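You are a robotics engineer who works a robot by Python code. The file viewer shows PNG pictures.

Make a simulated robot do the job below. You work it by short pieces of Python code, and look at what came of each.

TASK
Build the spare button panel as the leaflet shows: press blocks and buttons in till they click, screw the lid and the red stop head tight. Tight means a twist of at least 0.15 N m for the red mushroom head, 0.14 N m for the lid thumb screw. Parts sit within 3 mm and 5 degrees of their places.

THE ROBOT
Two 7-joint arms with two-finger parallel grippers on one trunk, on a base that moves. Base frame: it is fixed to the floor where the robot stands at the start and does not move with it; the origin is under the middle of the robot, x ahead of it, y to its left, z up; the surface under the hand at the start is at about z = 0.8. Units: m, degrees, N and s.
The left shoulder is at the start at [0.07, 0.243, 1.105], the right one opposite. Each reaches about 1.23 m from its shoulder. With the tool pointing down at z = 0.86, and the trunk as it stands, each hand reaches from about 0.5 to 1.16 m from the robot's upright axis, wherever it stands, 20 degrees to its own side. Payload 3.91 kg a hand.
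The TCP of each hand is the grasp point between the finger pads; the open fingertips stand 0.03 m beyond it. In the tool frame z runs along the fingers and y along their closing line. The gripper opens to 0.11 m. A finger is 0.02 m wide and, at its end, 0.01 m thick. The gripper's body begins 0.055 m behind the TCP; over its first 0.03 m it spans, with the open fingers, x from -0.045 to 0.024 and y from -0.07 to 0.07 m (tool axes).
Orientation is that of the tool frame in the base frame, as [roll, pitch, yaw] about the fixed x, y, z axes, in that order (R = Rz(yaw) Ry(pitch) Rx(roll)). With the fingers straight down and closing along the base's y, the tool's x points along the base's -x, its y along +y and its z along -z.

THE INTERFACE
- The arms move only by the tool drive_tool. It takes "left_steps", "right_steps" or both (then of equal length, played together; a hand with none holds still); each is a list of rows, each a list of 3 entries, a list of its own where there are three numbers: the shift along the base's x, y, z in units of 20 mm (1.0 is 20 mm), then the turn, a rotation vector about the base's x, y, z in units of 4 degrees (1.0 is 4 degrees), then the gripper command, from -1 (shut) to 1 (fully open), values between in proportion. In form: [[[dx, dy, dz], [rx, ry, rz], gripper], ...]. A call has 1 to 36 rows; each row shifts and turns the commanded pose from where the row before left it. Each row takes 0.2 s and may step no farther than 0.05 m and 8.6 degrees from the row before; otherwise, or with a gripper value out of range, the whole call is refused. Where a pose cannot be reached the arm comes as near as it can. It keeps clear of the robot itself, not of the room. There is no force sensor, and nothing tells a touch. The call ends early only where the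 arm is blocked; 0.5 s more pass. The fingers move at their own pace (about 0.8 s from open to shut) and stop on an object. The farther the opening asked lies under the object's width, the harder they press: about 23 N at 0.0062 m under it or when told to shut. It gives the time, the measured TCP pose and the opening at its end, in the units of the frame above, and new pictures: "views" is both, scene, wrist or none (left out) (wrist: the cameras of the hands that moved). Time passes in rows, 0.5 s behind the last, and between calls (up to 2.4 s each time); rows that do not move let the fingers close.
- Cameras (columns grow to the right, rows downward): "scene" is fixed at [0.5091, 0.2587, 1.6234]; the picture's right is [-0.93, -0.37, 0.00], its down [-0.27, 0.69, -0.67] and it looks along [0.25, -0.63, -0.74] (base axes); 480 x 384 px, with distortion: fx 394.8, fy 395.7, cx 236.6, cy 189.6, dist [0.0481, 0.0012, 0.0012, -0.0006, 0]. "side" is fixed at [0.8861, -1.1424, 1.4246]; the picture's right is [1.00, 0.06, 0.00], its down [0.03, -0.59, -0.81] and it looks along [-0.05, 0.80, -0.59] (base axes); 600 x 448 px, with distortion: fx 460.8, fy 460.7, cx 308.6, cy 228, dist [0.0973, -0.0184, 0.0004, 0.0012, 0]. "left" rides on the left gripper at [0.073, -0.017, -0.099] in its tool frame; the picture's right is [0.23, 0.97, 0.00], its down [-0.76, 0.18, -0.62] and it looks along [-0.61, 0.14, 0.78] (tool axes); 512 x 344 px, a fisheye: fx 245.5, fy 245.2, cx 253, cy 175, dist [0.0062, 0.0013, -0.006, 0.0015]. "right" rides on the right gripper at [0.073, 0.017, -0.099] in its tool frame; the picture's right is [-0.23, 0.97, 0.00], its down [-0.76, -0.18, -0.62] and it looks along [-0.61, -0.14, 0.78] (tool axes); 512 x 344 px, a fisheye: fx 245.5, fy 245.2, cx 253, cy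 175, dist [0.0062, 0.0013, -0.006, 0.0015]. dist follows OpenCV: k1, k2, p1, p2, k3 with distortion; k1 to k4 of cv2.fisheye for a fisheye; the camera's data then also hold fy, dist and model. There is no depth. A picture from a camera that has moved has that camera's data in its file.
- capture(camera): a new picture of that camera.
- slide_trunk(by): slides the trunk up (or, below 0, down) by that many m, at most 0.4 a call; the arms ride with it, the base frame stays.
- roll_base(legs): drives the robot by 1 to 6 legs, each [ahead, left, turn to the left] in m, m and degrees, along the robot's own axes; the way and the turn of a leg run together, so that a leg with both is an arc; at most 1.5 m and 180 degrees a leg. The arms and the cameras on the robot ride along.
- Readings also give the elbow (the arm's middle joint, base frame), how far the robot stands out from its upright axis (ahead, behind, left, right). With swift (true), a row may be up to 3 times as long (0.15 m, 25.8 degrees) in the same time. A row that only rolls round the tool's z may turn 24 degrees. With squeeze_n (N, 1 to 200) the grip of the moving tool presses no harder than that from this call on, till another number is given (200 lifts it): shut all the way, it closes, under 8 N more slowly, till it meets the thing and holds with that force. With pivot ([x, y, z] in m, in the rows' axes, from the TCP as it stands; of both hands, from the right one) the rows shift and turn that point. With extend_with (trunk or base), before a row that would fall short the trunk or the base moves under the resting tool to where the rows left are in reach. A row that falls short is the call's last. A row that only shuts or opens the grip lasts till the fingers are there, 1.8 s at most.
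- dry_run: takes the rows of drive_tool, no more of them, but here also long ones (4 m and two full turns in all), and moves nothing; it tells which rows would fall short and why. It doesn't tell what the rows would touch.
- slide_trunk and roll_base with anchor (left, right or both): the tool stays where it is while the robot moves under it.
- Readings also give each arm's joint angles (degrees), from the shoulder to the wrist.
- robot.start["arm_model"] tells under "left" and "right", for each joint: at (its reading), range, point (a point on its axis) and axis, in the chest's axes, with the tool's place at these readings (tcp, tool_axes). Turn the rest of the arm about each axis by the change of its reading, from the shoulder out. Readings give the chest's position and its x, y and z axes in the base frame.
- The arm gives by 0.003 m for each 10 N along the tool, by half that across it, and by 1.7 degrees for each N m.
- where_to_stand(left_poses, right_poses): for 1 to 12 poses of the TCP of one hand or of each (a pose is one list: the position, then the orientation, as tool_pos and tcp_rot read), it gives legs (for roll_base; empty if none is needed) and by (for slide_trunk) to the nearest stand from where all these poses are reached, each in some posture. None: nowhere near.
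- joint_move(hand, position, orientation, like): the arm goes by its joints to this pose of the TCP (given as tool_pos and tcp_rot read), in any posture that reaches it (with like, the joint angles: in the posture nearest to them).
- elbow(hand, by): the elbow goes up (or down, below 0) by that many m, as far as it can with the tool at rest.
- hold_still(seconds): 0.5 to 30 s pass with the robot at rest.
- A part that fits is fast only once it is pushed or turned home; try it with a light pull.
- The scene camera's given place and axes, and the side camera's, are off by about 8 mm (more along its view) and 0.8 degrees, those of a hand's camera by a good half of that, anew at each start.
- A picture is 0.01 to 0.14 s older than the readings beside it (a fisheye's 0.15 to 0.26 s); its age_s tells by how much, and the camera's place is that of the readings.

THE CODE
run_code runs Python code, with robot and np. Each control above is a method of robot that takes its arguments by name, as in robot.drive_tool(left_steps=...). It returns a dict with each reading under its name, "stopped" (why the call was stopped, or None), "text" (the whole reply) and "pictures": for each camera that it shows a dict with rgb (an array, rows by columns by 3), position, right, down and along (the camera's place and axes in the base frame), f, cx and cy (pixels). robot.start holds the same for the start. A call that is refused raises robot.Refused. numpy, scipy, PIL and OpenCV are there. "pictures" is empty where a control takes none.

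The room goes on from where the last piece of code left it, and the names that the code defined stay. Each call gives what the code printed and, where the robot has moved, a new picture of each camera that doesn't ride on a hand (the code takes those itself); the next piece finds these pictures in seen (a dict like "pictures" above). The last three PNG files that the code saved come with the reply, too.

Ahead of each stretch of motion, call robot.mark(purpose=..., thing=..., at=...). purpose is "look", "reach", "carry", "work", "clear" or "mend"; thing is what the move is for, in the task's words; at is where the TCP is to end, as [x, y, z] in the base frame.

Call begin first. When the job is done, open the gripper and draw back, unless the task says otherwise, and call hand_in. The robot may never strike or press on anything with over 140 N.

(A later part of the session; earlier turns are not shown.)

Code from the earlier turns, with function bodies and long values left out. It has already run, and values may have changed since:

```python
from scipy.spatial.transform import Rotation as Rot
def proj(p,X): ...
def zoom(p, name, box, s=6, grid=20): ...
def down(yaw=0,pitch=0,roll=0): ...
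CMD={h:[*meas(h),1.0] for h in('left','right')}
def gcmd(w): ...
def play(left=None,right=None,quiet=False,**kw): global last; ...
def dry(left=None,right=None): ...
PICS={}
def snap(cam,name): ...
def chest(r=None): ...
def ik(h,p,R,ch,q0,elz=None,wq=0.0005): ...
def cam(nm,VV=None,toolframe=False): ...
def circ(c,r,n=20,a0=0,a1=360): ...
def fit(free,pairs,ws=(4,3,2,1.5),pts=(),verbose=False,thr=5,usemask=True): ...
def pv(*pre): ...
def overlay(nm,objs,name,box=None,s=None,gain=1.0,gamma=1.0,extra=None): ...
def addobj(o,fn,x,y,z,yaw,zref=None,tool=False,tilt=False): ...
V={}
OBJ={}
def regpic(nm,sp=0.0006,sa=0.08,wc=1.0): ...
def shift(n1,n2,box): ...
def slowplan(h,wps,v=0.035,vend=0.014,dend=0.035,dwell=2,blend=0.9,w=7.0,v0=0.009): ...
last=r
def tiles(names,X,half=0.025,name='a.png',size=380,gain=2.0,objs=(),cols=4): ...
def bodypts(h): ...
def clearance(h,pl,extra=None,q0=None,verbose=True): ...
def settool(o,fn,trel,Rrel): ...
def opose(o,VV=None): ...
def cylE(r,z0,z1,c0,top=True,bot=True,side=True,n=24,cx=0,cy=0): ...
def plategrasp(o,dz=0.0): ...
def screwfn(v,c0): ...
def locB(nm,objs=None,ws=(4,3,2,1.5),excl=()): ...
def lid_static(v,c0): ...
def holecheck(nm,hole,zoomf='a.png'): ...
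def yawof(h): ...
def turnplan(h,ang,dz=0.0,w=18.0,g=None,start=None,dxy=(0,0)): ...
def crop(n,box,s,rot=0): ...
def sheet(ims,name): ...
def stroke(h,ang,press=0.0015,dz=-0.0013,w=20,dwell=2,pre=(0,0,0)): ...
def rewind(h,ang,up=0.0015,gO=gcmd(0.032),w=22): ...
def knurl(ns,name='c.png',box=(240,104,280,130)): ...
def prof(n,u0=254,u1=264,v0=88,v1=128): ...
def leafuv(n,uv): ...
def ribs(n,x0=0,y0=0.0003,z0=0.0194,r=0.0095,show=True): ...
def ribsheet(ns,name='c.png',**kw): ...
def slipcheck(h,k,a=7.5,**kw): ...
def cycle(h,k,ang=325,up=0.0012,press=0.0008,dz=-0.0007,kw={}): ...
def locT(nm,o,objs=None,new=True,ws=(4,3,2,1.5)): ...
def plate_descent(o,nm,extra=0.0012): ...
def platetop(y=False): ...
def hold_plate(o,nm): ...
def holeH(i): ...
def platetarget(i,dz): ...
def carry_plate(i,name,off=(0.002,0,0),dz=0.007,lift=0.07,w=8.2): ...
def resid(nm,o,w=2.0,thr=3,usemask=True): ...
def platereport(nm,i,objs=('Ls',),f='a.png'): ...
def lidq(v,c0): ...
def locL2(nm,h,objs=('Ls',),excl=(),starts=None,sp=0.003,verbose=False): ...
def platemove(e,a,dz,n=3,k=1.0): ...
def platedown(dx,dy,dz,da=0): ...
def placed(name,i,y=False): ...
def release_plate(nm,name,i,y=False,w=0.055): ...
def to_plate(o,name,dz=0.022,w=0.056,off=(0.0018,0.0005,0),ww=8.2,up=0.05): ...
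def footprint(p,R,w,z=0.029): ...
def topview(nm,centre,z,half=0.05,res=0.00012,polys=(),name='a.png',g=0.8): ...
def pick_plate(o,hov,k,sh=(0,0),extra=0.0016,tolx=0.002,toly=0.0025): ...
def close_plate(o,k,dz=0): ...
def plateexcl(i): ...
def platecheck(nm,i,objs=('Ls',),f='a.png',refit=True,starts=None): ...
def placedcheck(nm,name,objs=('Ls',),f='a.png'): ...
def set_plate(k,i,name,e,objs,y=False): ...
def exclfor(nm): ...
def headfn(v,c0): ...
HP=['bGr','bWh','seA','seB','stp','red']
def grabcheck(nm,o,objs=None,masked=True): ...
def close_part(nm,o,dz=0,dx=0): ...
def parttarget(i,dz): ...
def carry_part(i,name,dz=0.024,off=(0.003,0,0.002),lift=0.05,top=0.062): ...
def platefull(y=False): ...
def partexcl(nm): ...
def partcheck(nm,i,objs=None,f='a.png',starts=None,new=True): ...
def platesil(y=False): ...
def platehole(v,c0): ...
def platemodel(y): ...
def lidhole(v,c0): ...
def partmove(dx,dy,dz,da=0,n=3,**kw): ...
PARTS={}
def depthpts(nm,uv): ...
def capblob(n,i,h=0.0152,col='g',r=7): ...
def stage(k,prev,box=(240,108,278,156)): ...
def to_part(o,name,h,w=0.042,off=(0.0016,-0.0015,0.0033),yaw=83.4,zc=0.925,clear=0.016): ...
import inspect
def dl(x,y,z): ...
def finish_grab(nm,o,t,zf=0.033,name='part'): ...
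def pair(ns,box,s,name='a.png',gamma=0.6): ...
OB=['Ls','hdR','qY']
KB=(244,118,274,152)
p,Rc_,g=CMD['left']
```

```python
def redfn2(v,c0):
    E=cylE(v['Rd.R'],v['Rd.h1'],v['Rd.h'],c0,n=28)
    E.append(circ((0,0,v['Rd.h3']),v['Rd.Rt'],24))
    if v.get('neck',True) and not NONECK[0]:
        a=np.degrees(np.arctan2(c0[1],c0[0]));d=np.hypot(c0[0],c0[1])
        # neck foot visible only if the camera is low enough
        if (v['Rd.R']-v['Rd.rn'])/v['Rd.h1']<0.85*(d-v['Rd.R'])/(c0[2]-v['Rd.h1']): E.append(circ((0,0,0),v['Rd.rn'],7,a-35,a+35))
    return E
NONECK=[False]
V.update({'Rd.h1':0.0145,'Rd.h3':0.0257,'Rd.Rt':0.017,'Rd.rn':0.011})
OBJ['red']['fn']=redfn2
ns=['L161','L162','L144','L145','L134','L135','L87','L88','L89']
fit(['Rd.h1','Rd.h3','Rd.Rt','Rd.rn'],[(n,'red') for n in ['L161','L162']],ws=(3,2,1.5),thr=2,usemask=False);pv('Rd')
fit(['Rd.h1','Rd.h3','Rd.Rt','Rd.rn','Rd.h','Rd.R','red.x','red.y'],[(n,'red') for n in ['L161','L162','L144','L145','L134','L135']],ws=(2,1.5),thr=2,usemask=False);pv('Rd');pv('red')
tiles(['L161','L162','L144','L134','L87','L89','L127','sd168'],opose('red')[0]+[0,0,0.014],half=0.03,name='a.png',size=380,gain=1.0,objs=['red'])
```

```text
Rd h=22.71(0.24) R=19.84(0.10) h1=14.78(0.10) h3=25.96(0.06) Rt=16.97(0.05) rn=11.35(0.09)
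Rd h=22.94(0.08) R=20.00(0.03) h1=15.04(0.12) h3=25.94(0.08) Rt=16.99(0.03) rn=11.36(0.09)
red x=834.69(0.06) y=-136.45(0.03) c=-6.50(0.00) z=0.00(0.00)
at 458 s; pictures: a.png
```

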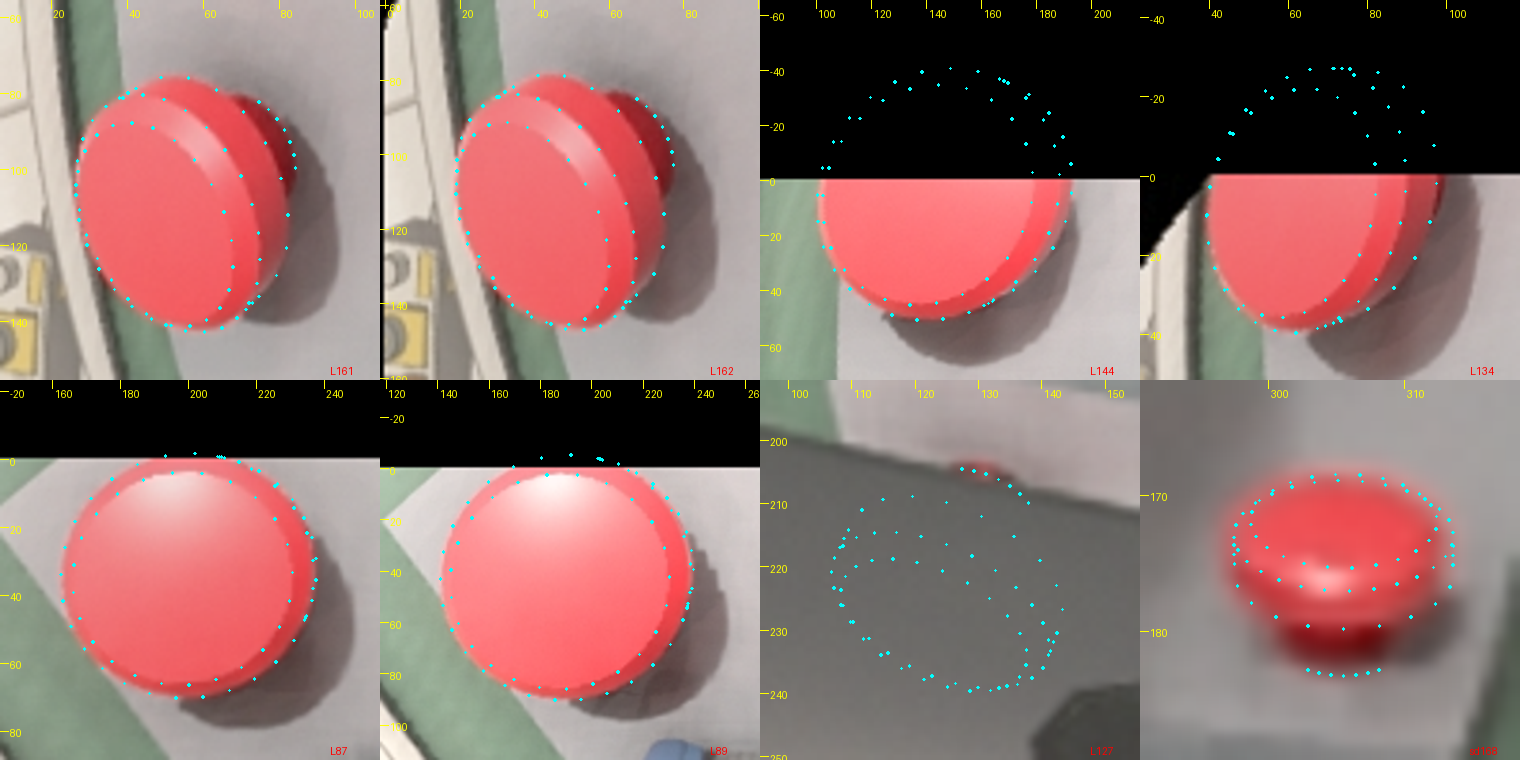

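```python
pr=opose('red')[0]+[0,0,0.041]
for yaw in (40,60,83.4,100,120,140):
    print(yaw,end=' ');clearance('left',[(pr,down(yaw),0)]*2)
p5=holeH(5)[0]+[0,0,0.0039+0.011+0.041];print(p5)
q=np.array(last['left_joint angles'])
for yaw in list(range(90,261,20))+[250]:
    q,e_,a_,pts=ik('left',p5,down(yaw),chest(),q)
    print(yaw,np.round(q),round(e_,4),end=' | ');clearance('left',[(p5,down(yaw),0)]*2,q0=q)
q=np.array(last['left_joint angles'])
for yaw in range(60,-101,-20):
    q,e_,a_,pts=ik('left',p5,down(yaw),chest(),q)
    print(yaw,np.round(q),round(e_,4))
print([ (j['range']) for j in robot.start['arm_model']['left']['joints']] if 'joints' in robot.start['arm_model']['left'] else robot.start['arm_model']['left'].keys())
```

```text
40 min hand-leaflet 0.031 hand-wall 0.339 forearm axis-leaflet 0.193 lowest 0.833 elbow z 1.150 ikerr 0.0000 [  97.   41. -103.  113.  -88.   80.  -68.]
60 min hand-leaflet 0.026 hand-wall 0.339 forearm axis-leaflet 0.193 lowest 0.833 elbow z 1.151 ikerr 0.0000 [  97.   41. -104.  113.  -88.   80.  -48.]
83.4 min hand-leaflet 0.026 hand-wall 0.352 forearm axis-leaflet 0.193 lowest 0.833 elbow z 1.152 ikerr 0.0000 [  97.   40. -104.  113.  -88.   79.  -24.]
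100 min hand-leaflet 0.026 hand-wall 0.348 forearm axis-leaflet 0.193 lowest 0.833 elbow z 1.153 ikerr 0.0000 [  97.   40. -104.  113.  -88.   79.   -8.]
120 min hand-leaflet 0.030 hand-wall 0.322 forearm axis-leaflet 0.193 lowest 0.833 elbow z 1.154 ikerr 0.0000 [  98.   40. -104.  113.  -88.   79.   12.]
140 min hand-leaflet 0.036 hand-wall 0.307 forearm axis-leaflet 0.193 lowest 0.833 elbow z 1.156 ikerr 0.0000 [  98.   40. -104.  113.  -88.   79.   32.]
[ 0.698  -0.4439  0.9006]
90 [ 98.   9. -98. 110. -85.  81.  10.] 0.0 | min hand-leaflet 0.152 hand-wall 0.455 forearm axis-leaflet 0.293 lowest 0.871 elbow z 1.177 ikerr 0.0000 [ 98.   9. -98. 110. -85.  81.  10.]
110 [ 99.   9. -99. 110. -84.  80.  30.] 0.0 | min hand-leaflet 0.150 hand-wall 0.438 forearm axis-leaflet 0.294 lowest 0.871 elbow z 1.183 ikerr 0.0000 [ 99.   9. -99. 110. -84.  80.  30.]
130 [ 99.   9. -99. 110. -84.  79.  50.] 0.0 | min hand-leaflet 0.150 hand-wall 0.417 forearm axis-leaflet 0.294 lowest 0.871 elbow z 1.189 ikerr 0.0000 [ 99.   9. -99. 110. -84.  79.  50.]
150 [ 100.    9. -100.  110.  -83.   78.   70.] 0.0 | min hand-leaflet 0.154 hand-wall 0.409 forearm axis-leaflet 0.295 lowest 0.871 elbow z 1.195 ikerr 0.0000 [ 100.    9. -100.  110.  -83.   78.   70.]
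170 [ 101.    9. -101.  110.  -83.   78.   90.] 0.0 | min hand-leaflet 0.151 hand-wall 0.414 forearm axis-leaflet 0.296 lowest 0.871 elbow z 1.202 ikerr 0.0000 [ 101.    9. -101.  110.  -83.   78.   90.]
190 [ 102.    9. -102.  110.  -82.   77.  110.] 0.0 | min hand-leaflet 0.156 hand-wall 0.419 forearm axis-leaflet 0.296 lowest 0.871 elbow z 1.209 ikerr 0.0000 [ 102.    9. -102.  110.  -82.   77.  110.]
210 [ 103.    9. -103.  110.  -82.   76.  130.] 0.0 | min hand-leaflet 0.159 hand-wall 0.432 forearm axis-leaflet 0.297 lowest 0.871 elbow z 1.217 ikerr 0.0000 [ 103.    9. -103.  110.  -82.   76.  130.]
230 [ 104.    8. -103.  110.  -81.   75.  150.] 0.0 | min hand-leaflet 0.175 hand-wall 0.455 forearm axis-leaflet 0.298 lowest 0.871 elbow z 1.226 ikerr 0.0000 [ 104.    8. -103.  110.  -81.   75.  150.]
250 [ 107.    7. -106.  110.  -78.   71.  169.] 0.0 | min hand-leaflet 0.161 hand-wall 0.453 forearm axis-leaflet 0.301 lowest 0.871 elbow z 1.254 ikerr 0.0000 [ 107.    7. -106.  110.  -78.   71.  169.]
250 [ 107.    7. -106.  110.  -78.   71.  169.] 0.0 | min hand-leaflet 0.161 hand-wall 0.453 forearm axis-leaflet 0.301 lowest 0.871 elbow z 1.254 ikerr 0.0000 [ 107.    7. -106.  110.  -78.   71.  169.]
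60 [ 97.  10. -98. 110. -85.  81. -19.] 0.0
40 [ 97.  10. -97. 110. -86.  82. -39.] 0.0
20 [ 96.  10. -97. 110. -86.  82. -59.] 0.0
0 [ 96.  10. -96. 110. -86.  83. -79.] 0.0
-20 [ 96.  10. -96. 110. -86.  83. -99.] 0.0
-40 [  95.   10.  -96.  110.  -87.   84. -119.] 0.0
-60 [  95.   10.  -95.  110.  -87.   84. -139.] 0.0
-80 [  95.   10.  -95.  110.  -87.   84. -159.] 0.0
-100 [  95.    9.  -96.  113.  -90.   84. -169.] 0.0207
dict_keys(['at', 'range', 'point', 'axis', 'slides', 'tcp', 'tool_axes'])
at 458 s; pictures: none, as the robot has not moved
```

```python
p,Rc_,g=CMD['left'];RT=down(130);w=0.056
pT=opose('red')[0]+[0,0,0.053]-np.array([0.0005,-0.0028,0.0025]);zc=0.928
wps=[(p+[0,0,0.024],Rc_,g),(np.r_[(p+(pT-p)*0.06)[:2],zc],Rc_,gcmd(w)),(np.r_[(pT+(p-pT)*0.04)[:2],zc-0.004],RT,gcmd(w)),(pT,RT,gcmd(w))]
pl=slowplan('left',wps,v=0.038,blend=0.55,v0=0.008,vend=0.014,w=8.2);print(len(pl));clearance('left',pl)
print(np.round([x[0] for x in pl],4))
robot.mark(purpose='reach',thing='red mushroom head',at=[float(x) for x in pT])
play(left=pl)
t,R=locB('L169',['B','red']);e=(opose('red')[0]-t)@R;print(np.round(e*1e3,2))
overlay('L169',['B','red'],'a.png',(100,0,420,260),3.5,gamma=0.8)
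```

```text
18
min hand-leaflet 0.040 hand-wall 0.313 forearm axis-leaflet 0.199 lowest 0.843 elbow z 1.159 ikerr 0.0000 [  98.   41. -104.  114.  -88.   80.   22.]
[[ 0.6986 -0.4407  0.8927]
 [ 0.701  -0.4352  0.9088]
 [ 0.71   -0.4148  0.9257]
 [ 0.7245 -0.382   0.9274]
 [ 0.739  -0.3493  0.9269]
 [ 0.7534 -0.3165  0.9265]
 [ 0.7679 -0.2837  0.926 ]
 [ 0.7828 -0.25    0.9255]
 [ 0.7973 -0.2173  0.925 ]
 [ 0.8117 -0.1845  0.9246]
 [ 0.824  -0.1567  0.9225]
 [ 0.8298 -0.1437  0.9102]
 [ 0.8316 -0.1396  0.8975]
 [ 0.8326 -0.1372  0.8876]
 [ 0.8335 -0.1353  0.8796]
 [ 0.8342 -0.1337  0.8727]
 [ 0.8342 -0.1337  0.8727]
 [ 0.8342 -0.1337  0.8727]]
t 461.9 stopped None
  left [ 0.8347 -0.1329  0.8757] gap 0.0556 err mm [0.5 0.8 3. ] deg [0.2 0.1 0.4] q [  98.   41. -104.  114.  -88.   80.   23.] elb [0.6427, 0.3265, 1.1529]
L169 tool [ 0.8357 -0.1351  0.8755] minus cmd mm [ 1.6 -1.5  2.8] deg [0.16 0.05 0.35] | reading-cam [-1.   2.2  0.2]
[ 0.48  1.73 53.25]
at 462 s; pictures: scene, side, a.png
```

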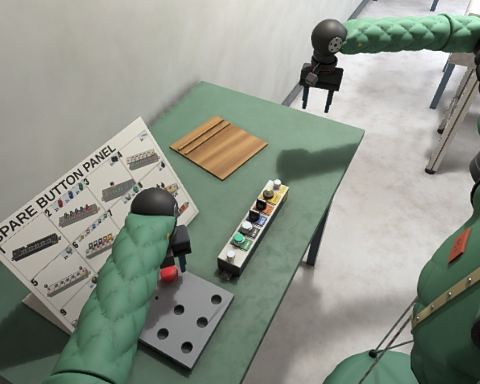

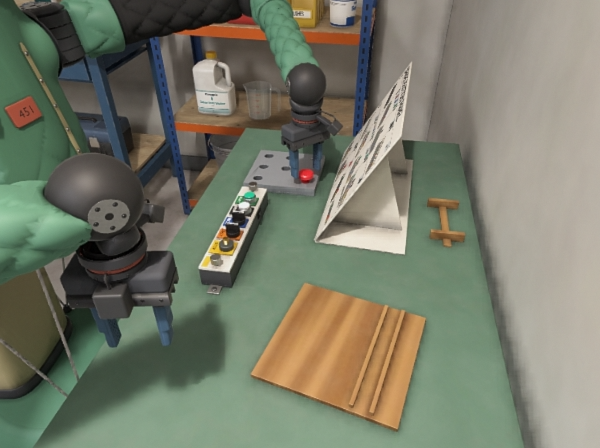

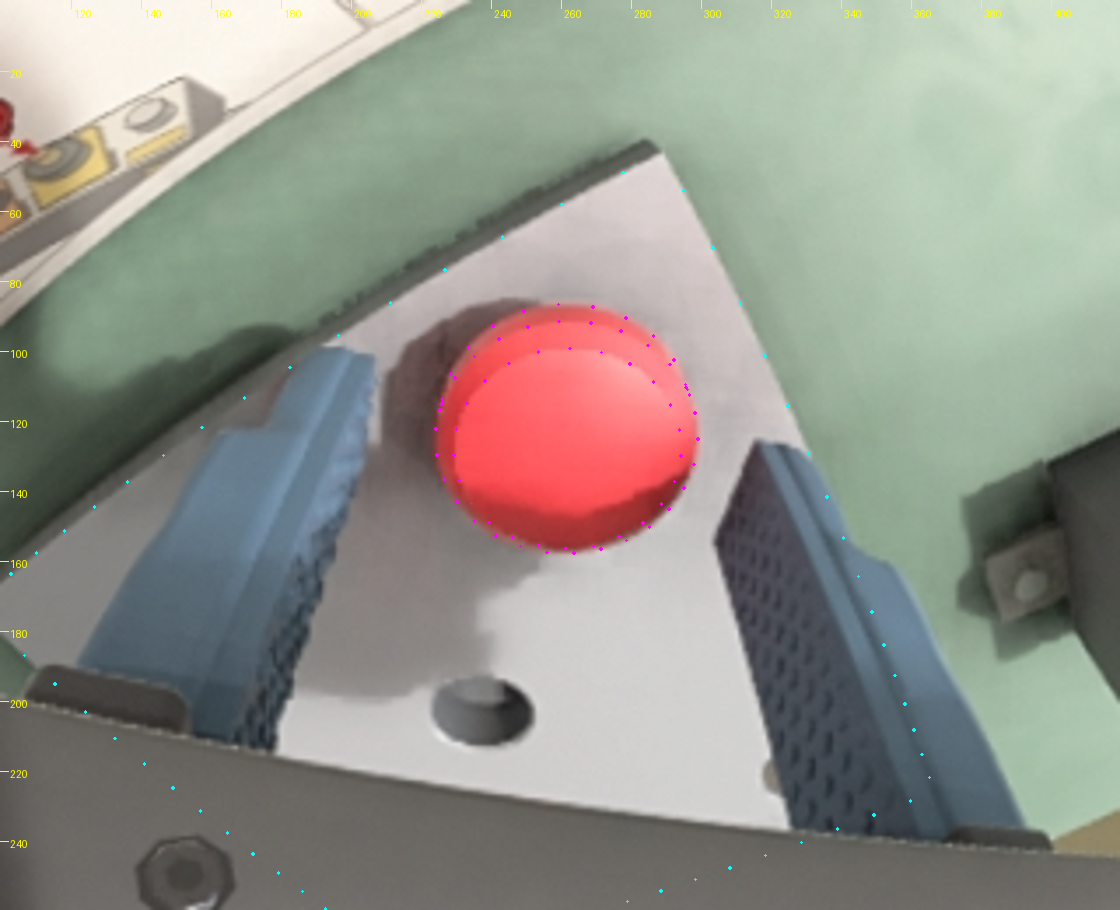

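```python
p,Rc_,g=CMD['left'];d=opose('red')[0]+[0,0,0.041]-t+np.array([0.0004,0.0004,0]);print(np.round(d*1e3,2))
robot.mark(purpose='reach',thing='red mushroom head',at=[float(x) for x in p+d])
play(left=[(p+d*0.3,Rc_,g),(p+d*0.75,Rc_,g),(p+d,Rc_,g),(p+d,Rc_,g)]+[(p+d,Rc_,-1)]*4)
t,R=locB('L170',['B','red']);fit(['red.x','red.y'],[('L170','red')],ws=(2,1.5),thr=3,usemask=False);pv('red')
tp,Rp=opose('red');settool('Ah',OBJ['red']['fn'],(tp-t)@R,R.T@Rp);pv('Ah');overlay('L170',['Ah'],'b.png',(195,70,325,190),7,gamma=0.8)
```

```text
[ -0.66  -0.93 -12.25]
t 464.1 stopped None
  left [ 0.8325 -0.134   0.8632] gap 0.0385 err mm [-1.   0.6  2.8] deg [0.2 0.1 0.2] q [  97.   40. -104.  114.  -89.   79.   23.] elb [0.6455, 0.3242, 1.1517]
L170 tool [ 0.8347 -0.1364  0.863 ] minus cmd mm [ 1.1 -1.9  2.5] deg [0.33 0.16 0.32] | reading-cam [-2.2  2.4  0.2]
red x=834.59(0.04) y=-136.47(0.04) c=-6.50(0.00) z=0.00(0.00)
Ah x=0.23(0.00) y=0.13(0.00) c=0.00(0.00) z=40.77(0.00) a=0.00(0.00) b=0.00(0.00)
at 464 s; pictures: scene, side, b.png
```

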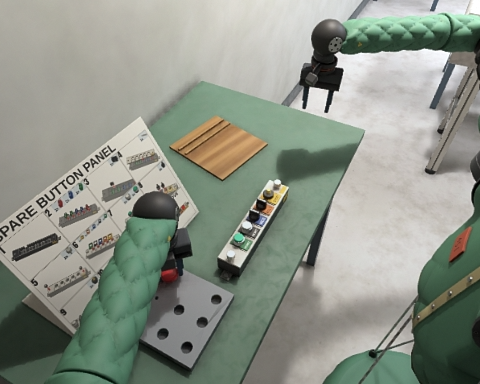

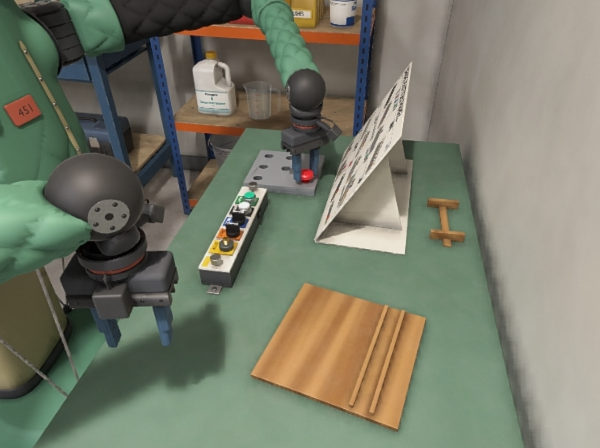

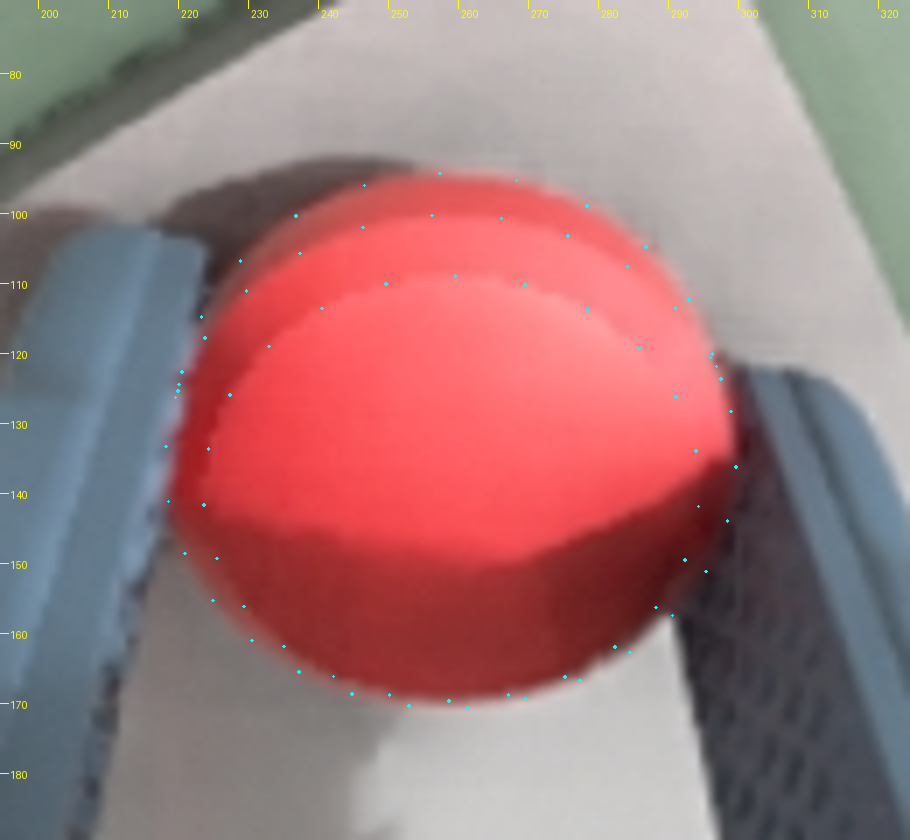

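```python
print({k:v for k,v in V.items() if k.startswith('iG.')}, OBJ['qY'], {k:round(v,4) for k,v in V.items() if k.startswith('qY.')})
def addinst(o,fn,i):
    c=(holeH(i)[0]-opose('Ls')[0])@opose('Ls')[1]
    addobj(o,fn,c[0],c[1],0.0039+0.0008,0);OBJ[o]['parent']='Ls'
addinst('iW',OBJ['bWh']['fn'],2);addinst('i3',OBJ['seB']['fn'],3);addinst('i4',OBJ['seA']['fn'],4);addinst('iS',OBJ['stp']['fn'],5)
for n in ['L143','L152','L160','L168']: PICS[n]['excl']=[]
fit(['iS.x','iS.y','iS.z'],[('L168','iS')],ws=(2,1.5),thr=3,usemask=False);pv('iS')
V['iS.z']=0.0047;fit(['iS.x','iS.y'],[('L168','iS')],ws=(2,1.5),thr=3,usemask=False);pv('iS')
fit(['i4.x','i4.y','i4.z','i4.c'],[('L160','i4'),('L168','i4')],ws=(2,1.5),thr=3);pv('i4')
fit(['i3.x','i3.y','i3.z','i3.c'],[('L152','i3'),('L160','i3')],ws=(2,1.5),thr=3);pv('i3')
fit(['iW.x','iW.y','iW.z'],[('L143','iW'),('L152','iW')],ws=(2,1.5),thr=3);pv('iW')
for q,ns in (('qK',['L143','L152']),('qB',['L152','L160']),('qO',['L160','L168']),('qY',['L168'])):
    pv(q)
overlay('L168',['Ls','iS','i4','qY','qO','hdR'],'a.png',(180,0,380,215),5,gamma=0.85)
overlay('L152',['Ls','i3','iW','qB','qK'],'b.png',(180,60,340,215),6,gamma=0.85)
```

```text
{'iG.x': 0.006, 'iG.y': 0.084, 'iG.c': 0.0, 'iG.z': 0.0038562856717131114} {'fn': <function platemodel.<locals>.<lambda> at 0x7fe5934c32e0>, 'zref': None, 'tool': False, 'parent': 'Ls'} {'qY.x': np.float64(0.006), 'qY.y': np.float64(-0.086), 'qY.c': np.float64(0.1383), 'qY.z': np.float64(0.0039)}
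iS x=6.03(0.06) y=-86.40(0.15) c=0.00(0.00) z=5.42(0.30)
iS x=5.90(0.05) y=-86.10(0.05) c=0.00(0.00) z=4.70(0.30)
i4 x=6.23(0.05) y=-42.22(0.11) c=1.23(0.64) z=5.49(0.15)
i3 x=6.35(0.05) y=-0.46(0.11) c=-3.84(0.65) z=6.34(0.18)
iW x=6.39(0.05) y=41.34(0.13) c=0.00(0.00) z=6.32(0.19)
qK x=4.81(0.07) y=41.92(0.09) c=-0.72(0.24) z=3.86(0.00)
qB x=6.50(0.08) y=-0.44(0.05) c=-0.08(0.24) z=3.86(0.00)
qO x=6.34(0.08) y=-42.55(0.05) c=-0.33(0.24) z=3.86(0.00)
qY x=6.01(0.08) y=-86.01(0.05) c=0.14(0.23) z=3.86(0.00)
at 464 s; pictures: a.png, b.png
```

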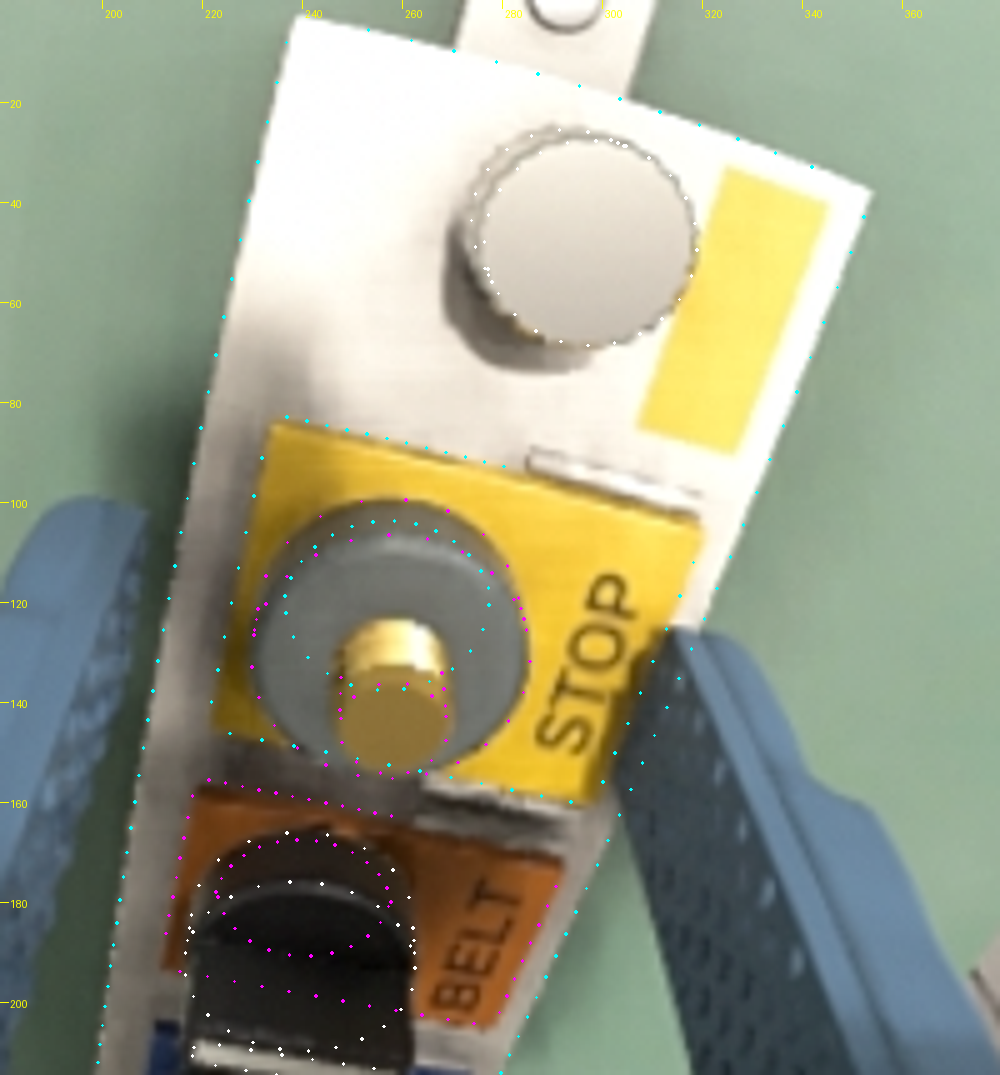

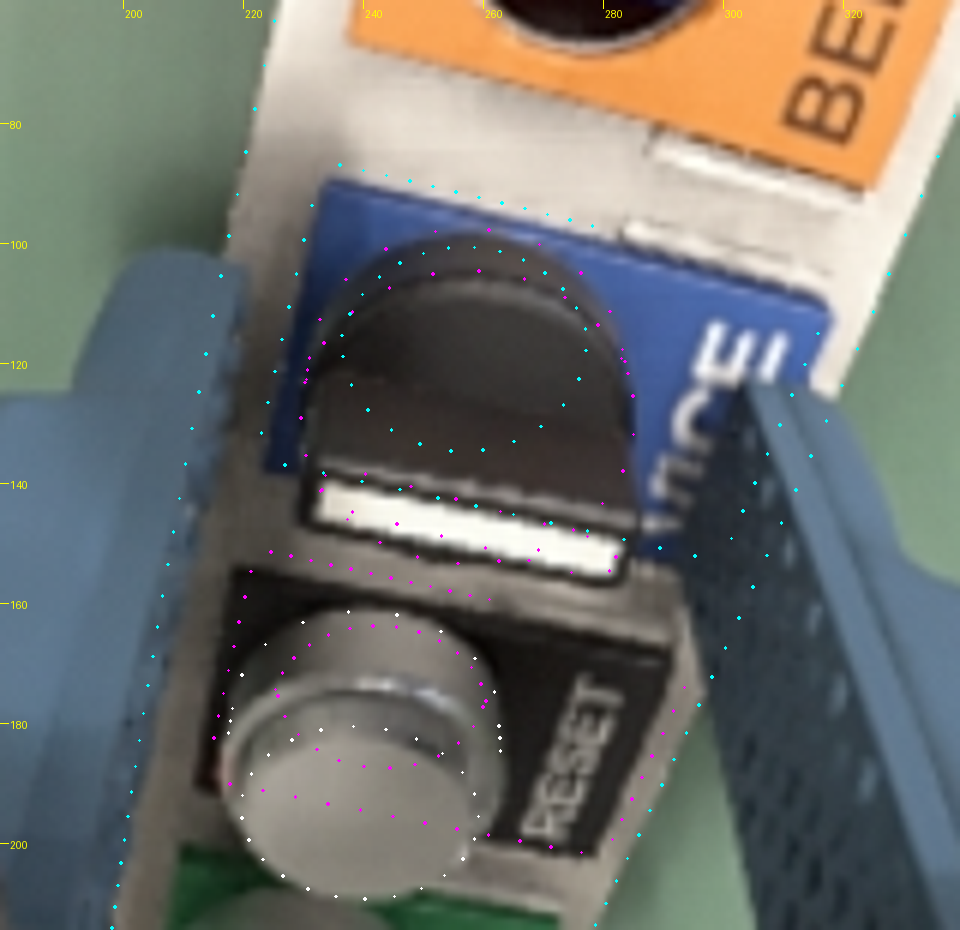

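```python
def stripe(n,c,ztop):
    cm=cam(n);RS=opose('Ls')[1]
    xs=np.arange(-0.009,0.0091,0.001);ys=np.arange(-0.004,0.00401,0.0001);out=[]
    from scipy.ndimage import map_coordinates
    g=PICS[n]['rgb'].astype(float).mean(2)
    for x in xs:
        X=np.array([c+RS@np.array([x,y,0]) for y in ys]);X[:,2]=ztop;U=proj(cm,X)
        v=map_coordinates(g,[U[:,1],U[:,0]],order=1);w=np.maximum(0,v-0.6*v.max());out.append((w*ys).sum()/w.sum())
    k=np.polyfit(xs,out,1);return round(np.degrees(np.arctan(k[0])),2),round(k[1]*1e3,2)
zt=opose('Ls')[0][2]+0.0039+0.0012+0.0256
print('sel3',[stripe(n,holeH(3)[0],zt) for n in ['L151','L152','L160']])
print('sel4',[stripe(n,holeH(4)[0],zt) for n in ['L159','L160']])
print('holder',stripe('L144',opose('seB')[0],0.8222+0.0256),stripe('L153',opose('seA')[0],0.8222+0.0256))
for o in('i3','i4','iW'): V[o+'.z']=0.005;V[o+'.x']=0.006;V[o+'.c']=0.0
V['i3.y']=0.0;V['i4.y']=-0.042;V['iW.y']=0.042;V['iS.z']=0.005;V['iS.x']=0.006;V['iS.y']=-0.0862
```

```text
sel3 [(np.float64(0.8), np.float64(1.02)), (np.float64(0.95), np.float64(0.84)), (np.float64(1.02), np.float64(1.4))]
sel4 [(np.float64(-0.38), np.float64(1.05)), (np.float64(-0.14), np.float64(1.02))]
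holder (np.float64(-0.61), np.float64(-0.19)) (np.float64(-0.2), np.float64(-0.64))
at 464 s; pictures: none, as the robot has not moved
```

```python
V['Ah.y']=0.00015
cS=opose('iS')[0];zStud=cS[2]+0.0228;print(cS,zStud)
p,Rc_,g=CMD['left'];RT=down(232);tl=opose('Ah')[0]
pT=np.r_[cS[:2],zStud+0.009]-RT@tl-np.array([0,-0.0023,0.0025]);zc=0.948
wps=[(p+[0,0,0.03],Rc_,-1),(np.r_[(p+(pT-p)*0.08)[:2],zc],down(135),-1),(np.r_[(pT+(p-pT)*0.05)[:2],zc],down(222),-1),(pT,RT,-1)]
pl=slowplan('left',wps,v=0.035,blend=0.5,v0=0.005,vend=0.012,w=8.2);print(len(pl));clearance('left',pl)
print(np.round([np.r_[x[0],np.degrees(np.arctan2(-x[1][1,0],-x[1][0,0]))] for x in pl],3))
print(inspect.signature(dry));dry(left=pl)
```

```text
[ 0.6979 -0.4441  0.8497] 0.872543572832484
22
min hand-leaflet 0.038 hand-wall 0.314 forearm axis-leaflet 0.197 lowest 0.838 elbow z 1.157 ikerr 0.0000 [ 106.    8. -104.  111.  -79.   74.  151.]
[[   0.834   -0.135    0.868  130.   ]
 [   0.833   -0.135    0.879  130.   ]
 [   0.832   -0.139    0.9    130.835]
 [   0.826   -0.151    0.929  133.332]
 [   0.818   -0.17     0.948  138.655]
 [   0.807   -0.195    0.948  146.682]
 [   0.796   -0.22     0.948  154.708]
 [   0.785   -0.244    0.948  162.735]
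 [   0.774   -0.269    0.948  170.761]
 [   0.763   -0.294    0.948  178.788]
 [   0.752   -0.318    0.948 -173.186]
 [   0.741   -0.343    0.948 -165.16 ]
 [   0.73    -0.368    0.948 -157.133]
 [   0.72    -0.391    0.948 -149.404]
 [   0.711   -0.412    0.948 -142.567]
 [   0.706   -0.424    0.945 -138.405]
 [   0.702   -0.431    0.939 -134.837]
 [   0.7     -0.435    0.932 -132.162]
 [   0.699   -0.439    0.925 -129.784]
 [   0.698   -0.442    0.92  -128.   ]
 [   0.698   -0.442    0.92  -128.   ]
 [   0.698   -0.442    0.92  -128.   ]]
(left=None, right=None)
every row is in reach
at 464 s; pictures: scene, side
```

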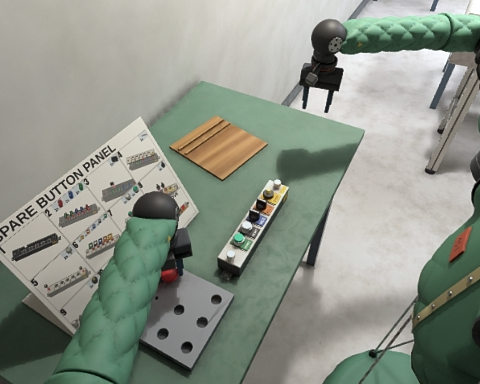

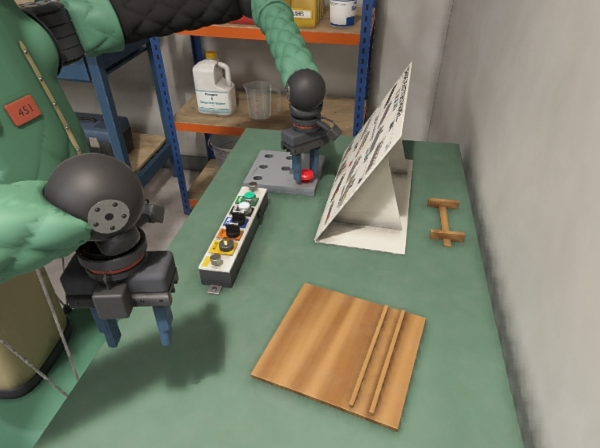

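```python
pT=np.r_[cS[:2],zStud+0.015]-RT@tl-np.array([0,-0.0023,0.0025]);zc=0.950
wps=[(p+[0,0,0.03],Rc_,-1),(np.r_[(p+(pT-p)*0.08)[:2],zc],down(135),-1),(np.r_[(pT+(p-pT)*0.05)[:2],zc],down(224),-1),(pT,RT,-1)]
pl=slowplan('left',wps,v=0.035,blend=0.5,v0=0.005,vend=0.012,w=8.2);print(len(pl));clearance('left',pl)
robot.mark(purpose='carry',thing='red mushroom head',at=[float(x) for x in pT])
play(left=pl)
snap('left','L171');regpic('L171');snap('side','sd171');snap('scene','sc171')
overlay('L171',['Ls','i4','i3','qY','qO','qB','hdR','Ah'],'a.png',(100,0,420,260),3.5,gamma=0.8)
zoom(PICS['sd171'],'b.png',(185,185,275,285),9,10)
zoom(PICS['sc171'],'c.png',(110,240,250,384),6,10)
```

```text
22
min hand-leaflet 0.038 hand-wall 0.314 forearm axis-leaflet 0.197 lowest 0.838 elbow z 1.157 ikerr 0.0000 [ 106.    8. -103.  111.  -78.   75.  151.]
t 468.6 stopped None
  left [ 0.6976 -0.4433  0.9284] gap 0.0385 err mm [-0.1 -1.4  2.6] deg [-0.1  0.1  0.2] q [ 106.    9. -103.  111.  -79.   75.  152.] elb [0.7316, 0.0469, 1.2483]
at 469 s; pictures: scene, side, a.png, b.png, c.png
```

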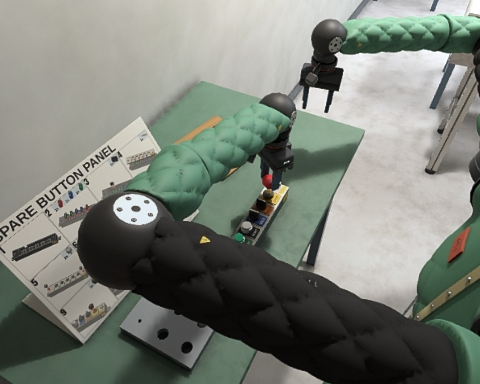

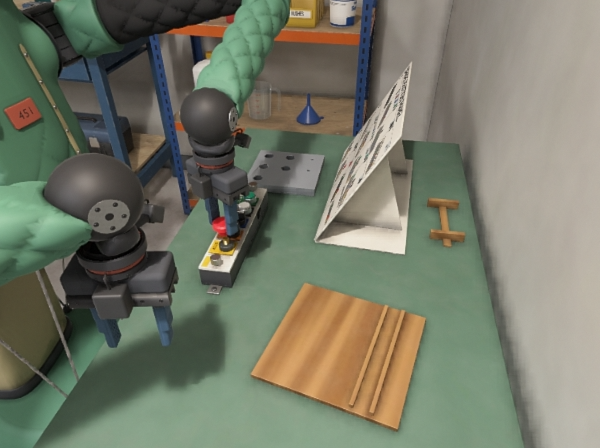

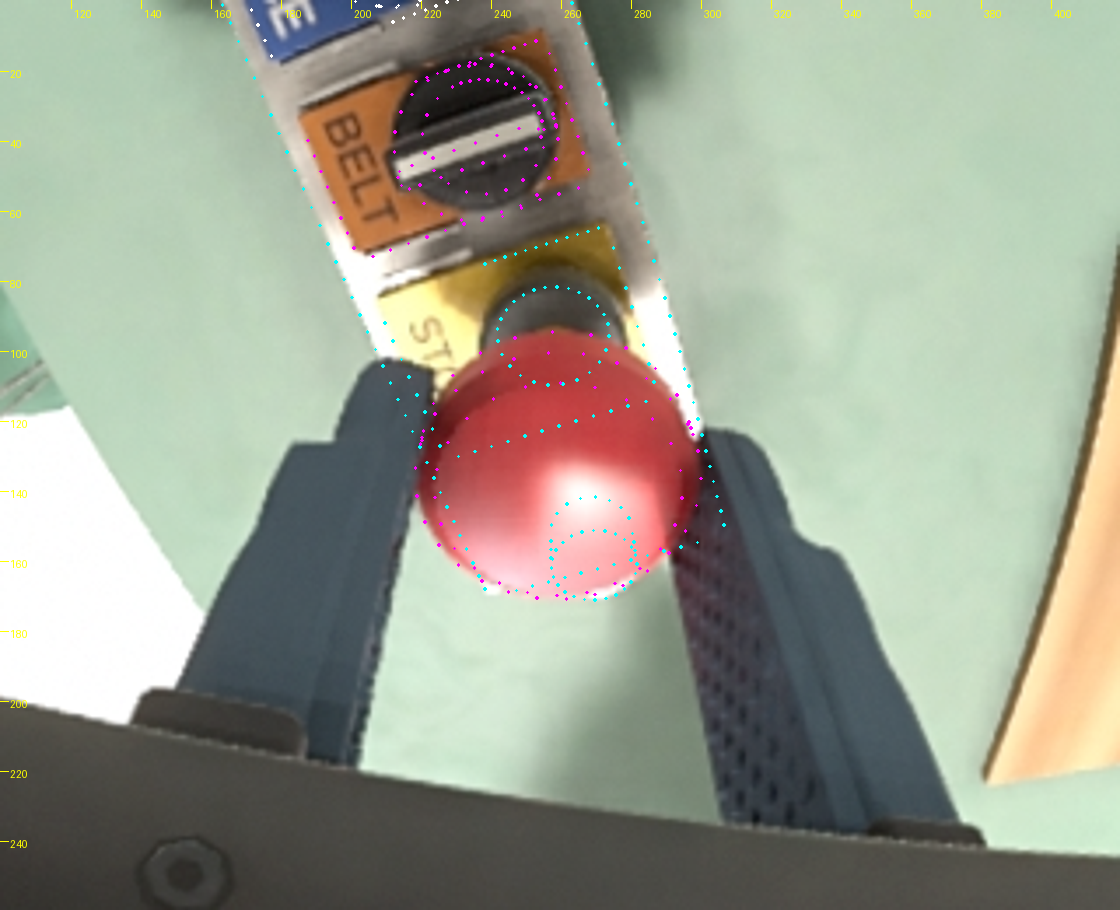

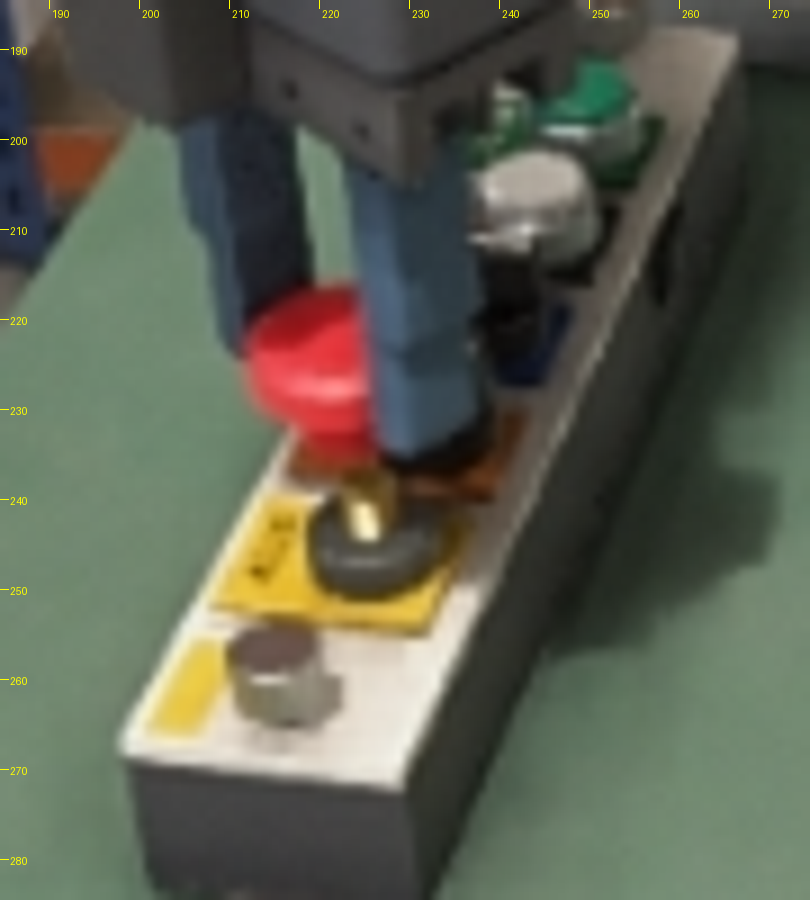

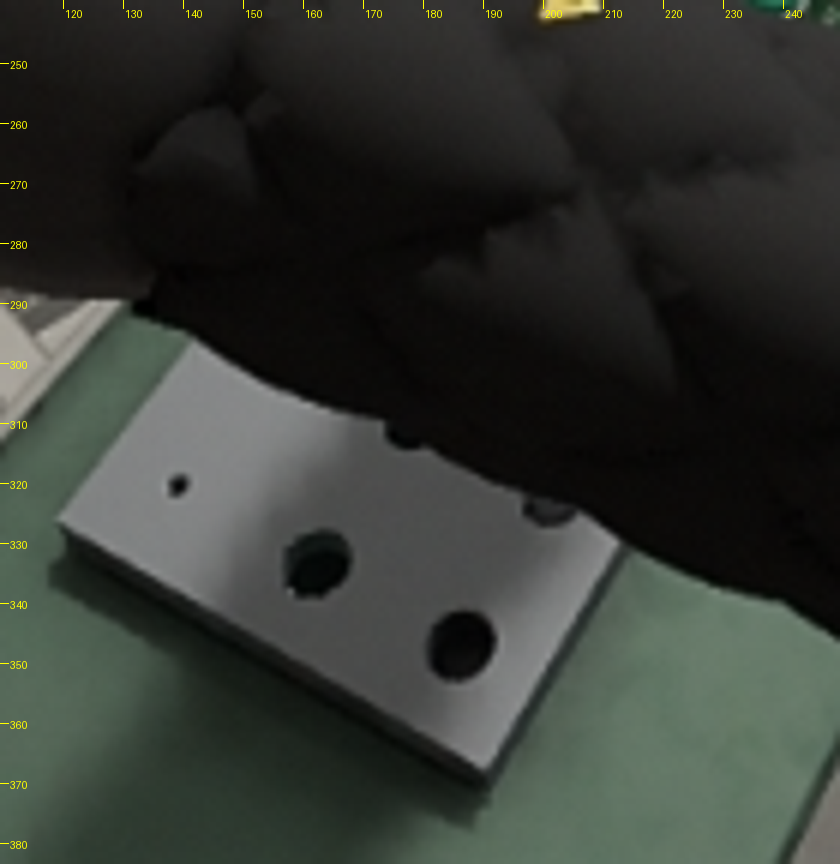

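```python
def redexcl(nm):
    c=cam(nm,toolframe=True);tl,Rl=opose('Ah');a=np.radians(np.arange(0,360,15))
    U=proj(c,tl+np.vstack([np.c_[r*np.cos(a),r*np.sin(a),np.full(len(a),-z)] for r,z in((0.02,0.015),(0.02,0.023))]))
    return [(int(U[:,0].min())-2,int(U[:,1].min())-1,int(U[:,0].max())+2,int(U[:,1].max())+3)]
def outline(o):
    f=OBJ[o]['fn']
    return f
def redcheck(nm,objs,new=True,starts=None,f='a.png'):
    if new: snap('left',nm);snap('side','sd'+nm[1:])
    t,R=locL2(nm,'left',objs=objs,excl=redexcl(nm),starts=starts or [(dx,dy,dz) for dx,dy,dz in((0,0,0),(0,-0.002,0),(0,-0.002,-0.001),(0.001,-0.001,0),(-0.001,-0.001,0))])
    tl,Rl=opose('Ah');cS,RS=opose('iS');e=(t+R@tl-cS)-[0,0,0.0099];a=Rot.from_matrix(R@down(np.degrees(np.arctan2(-R[1,0],-R[0,0]))).T).as_rotvec(degrees=True)
    print('head foot minus base top (base axes), mm',np.round(e*1e3,2),'tilt',np.round(a,2))
    overlay(nm,list(objs)+['Ah'],f,(150,0,350,200),5.5,gamma=0.8);return e,a
def discfn(v,c0): return cylE(0.01422,0,0.0097,c0,n=24,side=False)
OBJ['i4d']=dict(OBJ['i4'],fn=discfn);OBJ['iSd']=dict(OBJ['iS'],fn=discfn)
for a_,b_ in(('i4d','i4'),('iSd','iS')):
    for s in 'xyzc': V[a_+'.'+s]=V[b_+'.'+s]
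e,a=redcheck('L171',['Ls','qO','qY','iSd','i4d'],new=False)
fit(['Ah.x','Ah.y','Ah.z'],[('L171','Ah')],ws=(2,1.5),thr=3,usemask=False);pv('Ah')
```

```text
[(76, 178, [697.7, -444.5, 927.7]), (76, 178, [697.6, -444.5, 927.7]), (67, 178, [697.6, -444.4, 927.0])]
L171 tool [ 0.6977 -0.4445  0.9277] minus cmd mm [ 0.  -2.6  1.9] deg [-0.04  0.08  0.22] | reading-cam [-0.1  1.2  0.7]
head foot minus base top (base axes), mm [-0.03 -0.34 27.32] tilt [-0.04  0.08  0.  ]
Ah x=0.23(10.00) y=0.15(10.00) c=0.00(0.00) z=40.77(10.00) a=0.00(0.00) b=0.00(0.00)
at 469 s; pictures: a.png
```

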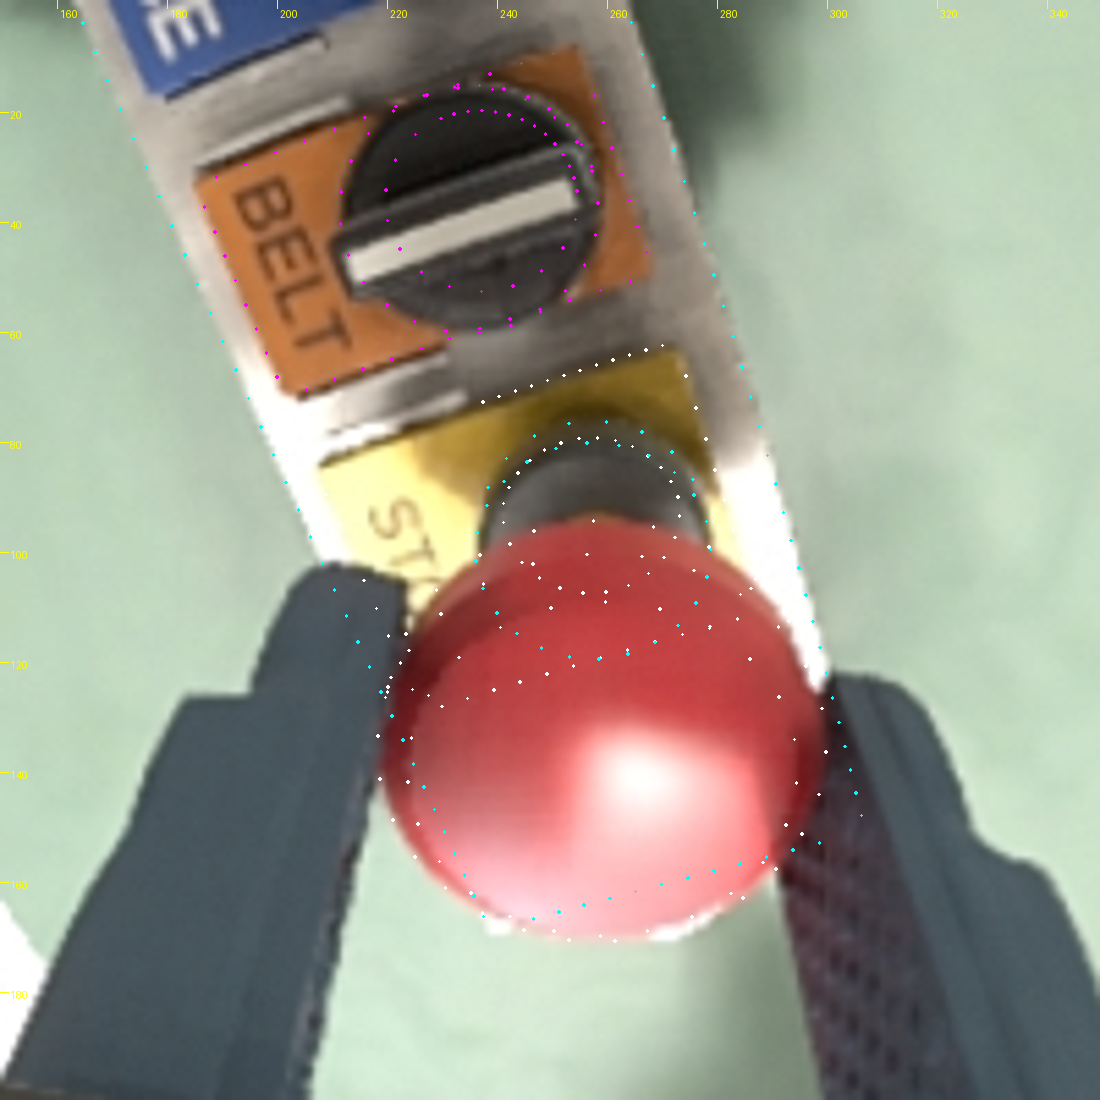

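```python
p,Rc_,g=CMD['left']
d=np.array([0.0,0.0002,0])
zs=[-0.004,-0.009,-0.0128,-0.0148,-0.0165,-0.0182]
robot.mark(purpose='carry',thing='red mushroom head',at=[float(x) for x in p+[0,0,-0.022]])
pl=[(p+d+[0,0,z],Rc_,g) for z in zs];play(left=pl+[pl[-1]]*2)
RO=['Ls','qO','qY','i4d']
e,a=redcheck('L172',RO)
RB=(225,92,292,112)
print(shift('L171','L172',(232,150,285,166)))
zoom(PICS['sd172'],'b.png',(195,205,255,275),11,10)
```

```text
t 470.3 stopped None
  left [ 0.6978 -0.4412  0.9102] gap 0.0385 err mm [0.1 0.5 2.6] deg [-0.1 -0.1  0.1] q [ 105.    8. -104.  111.  -80.   74.  152.] elb [0.7333, 0.0442, 1.2395]
[(70, 155, [697.8, -443.9, 909.3]), (66, 153, [697.8, -443.8, 909.4]), (63, 153, [697.7, -443.7, 909.1])]
L172 tool [ 0.6978 -0.4439  0.9093] minus cmd mm [ 0.1 -2.2  1.7] deg [-0.04  0.01  0.27] | reading-cam [-0.   2.7  0.9]
head foot minus base top (base axes), mm [0.12 0.27 8.89] tilt [-0.04  0.01  0.  ]
(0.9456, array([ 0.0871, -0.6735], dtype=float32))
at 470 s; pictures: scene, side, a.png, b.png
```

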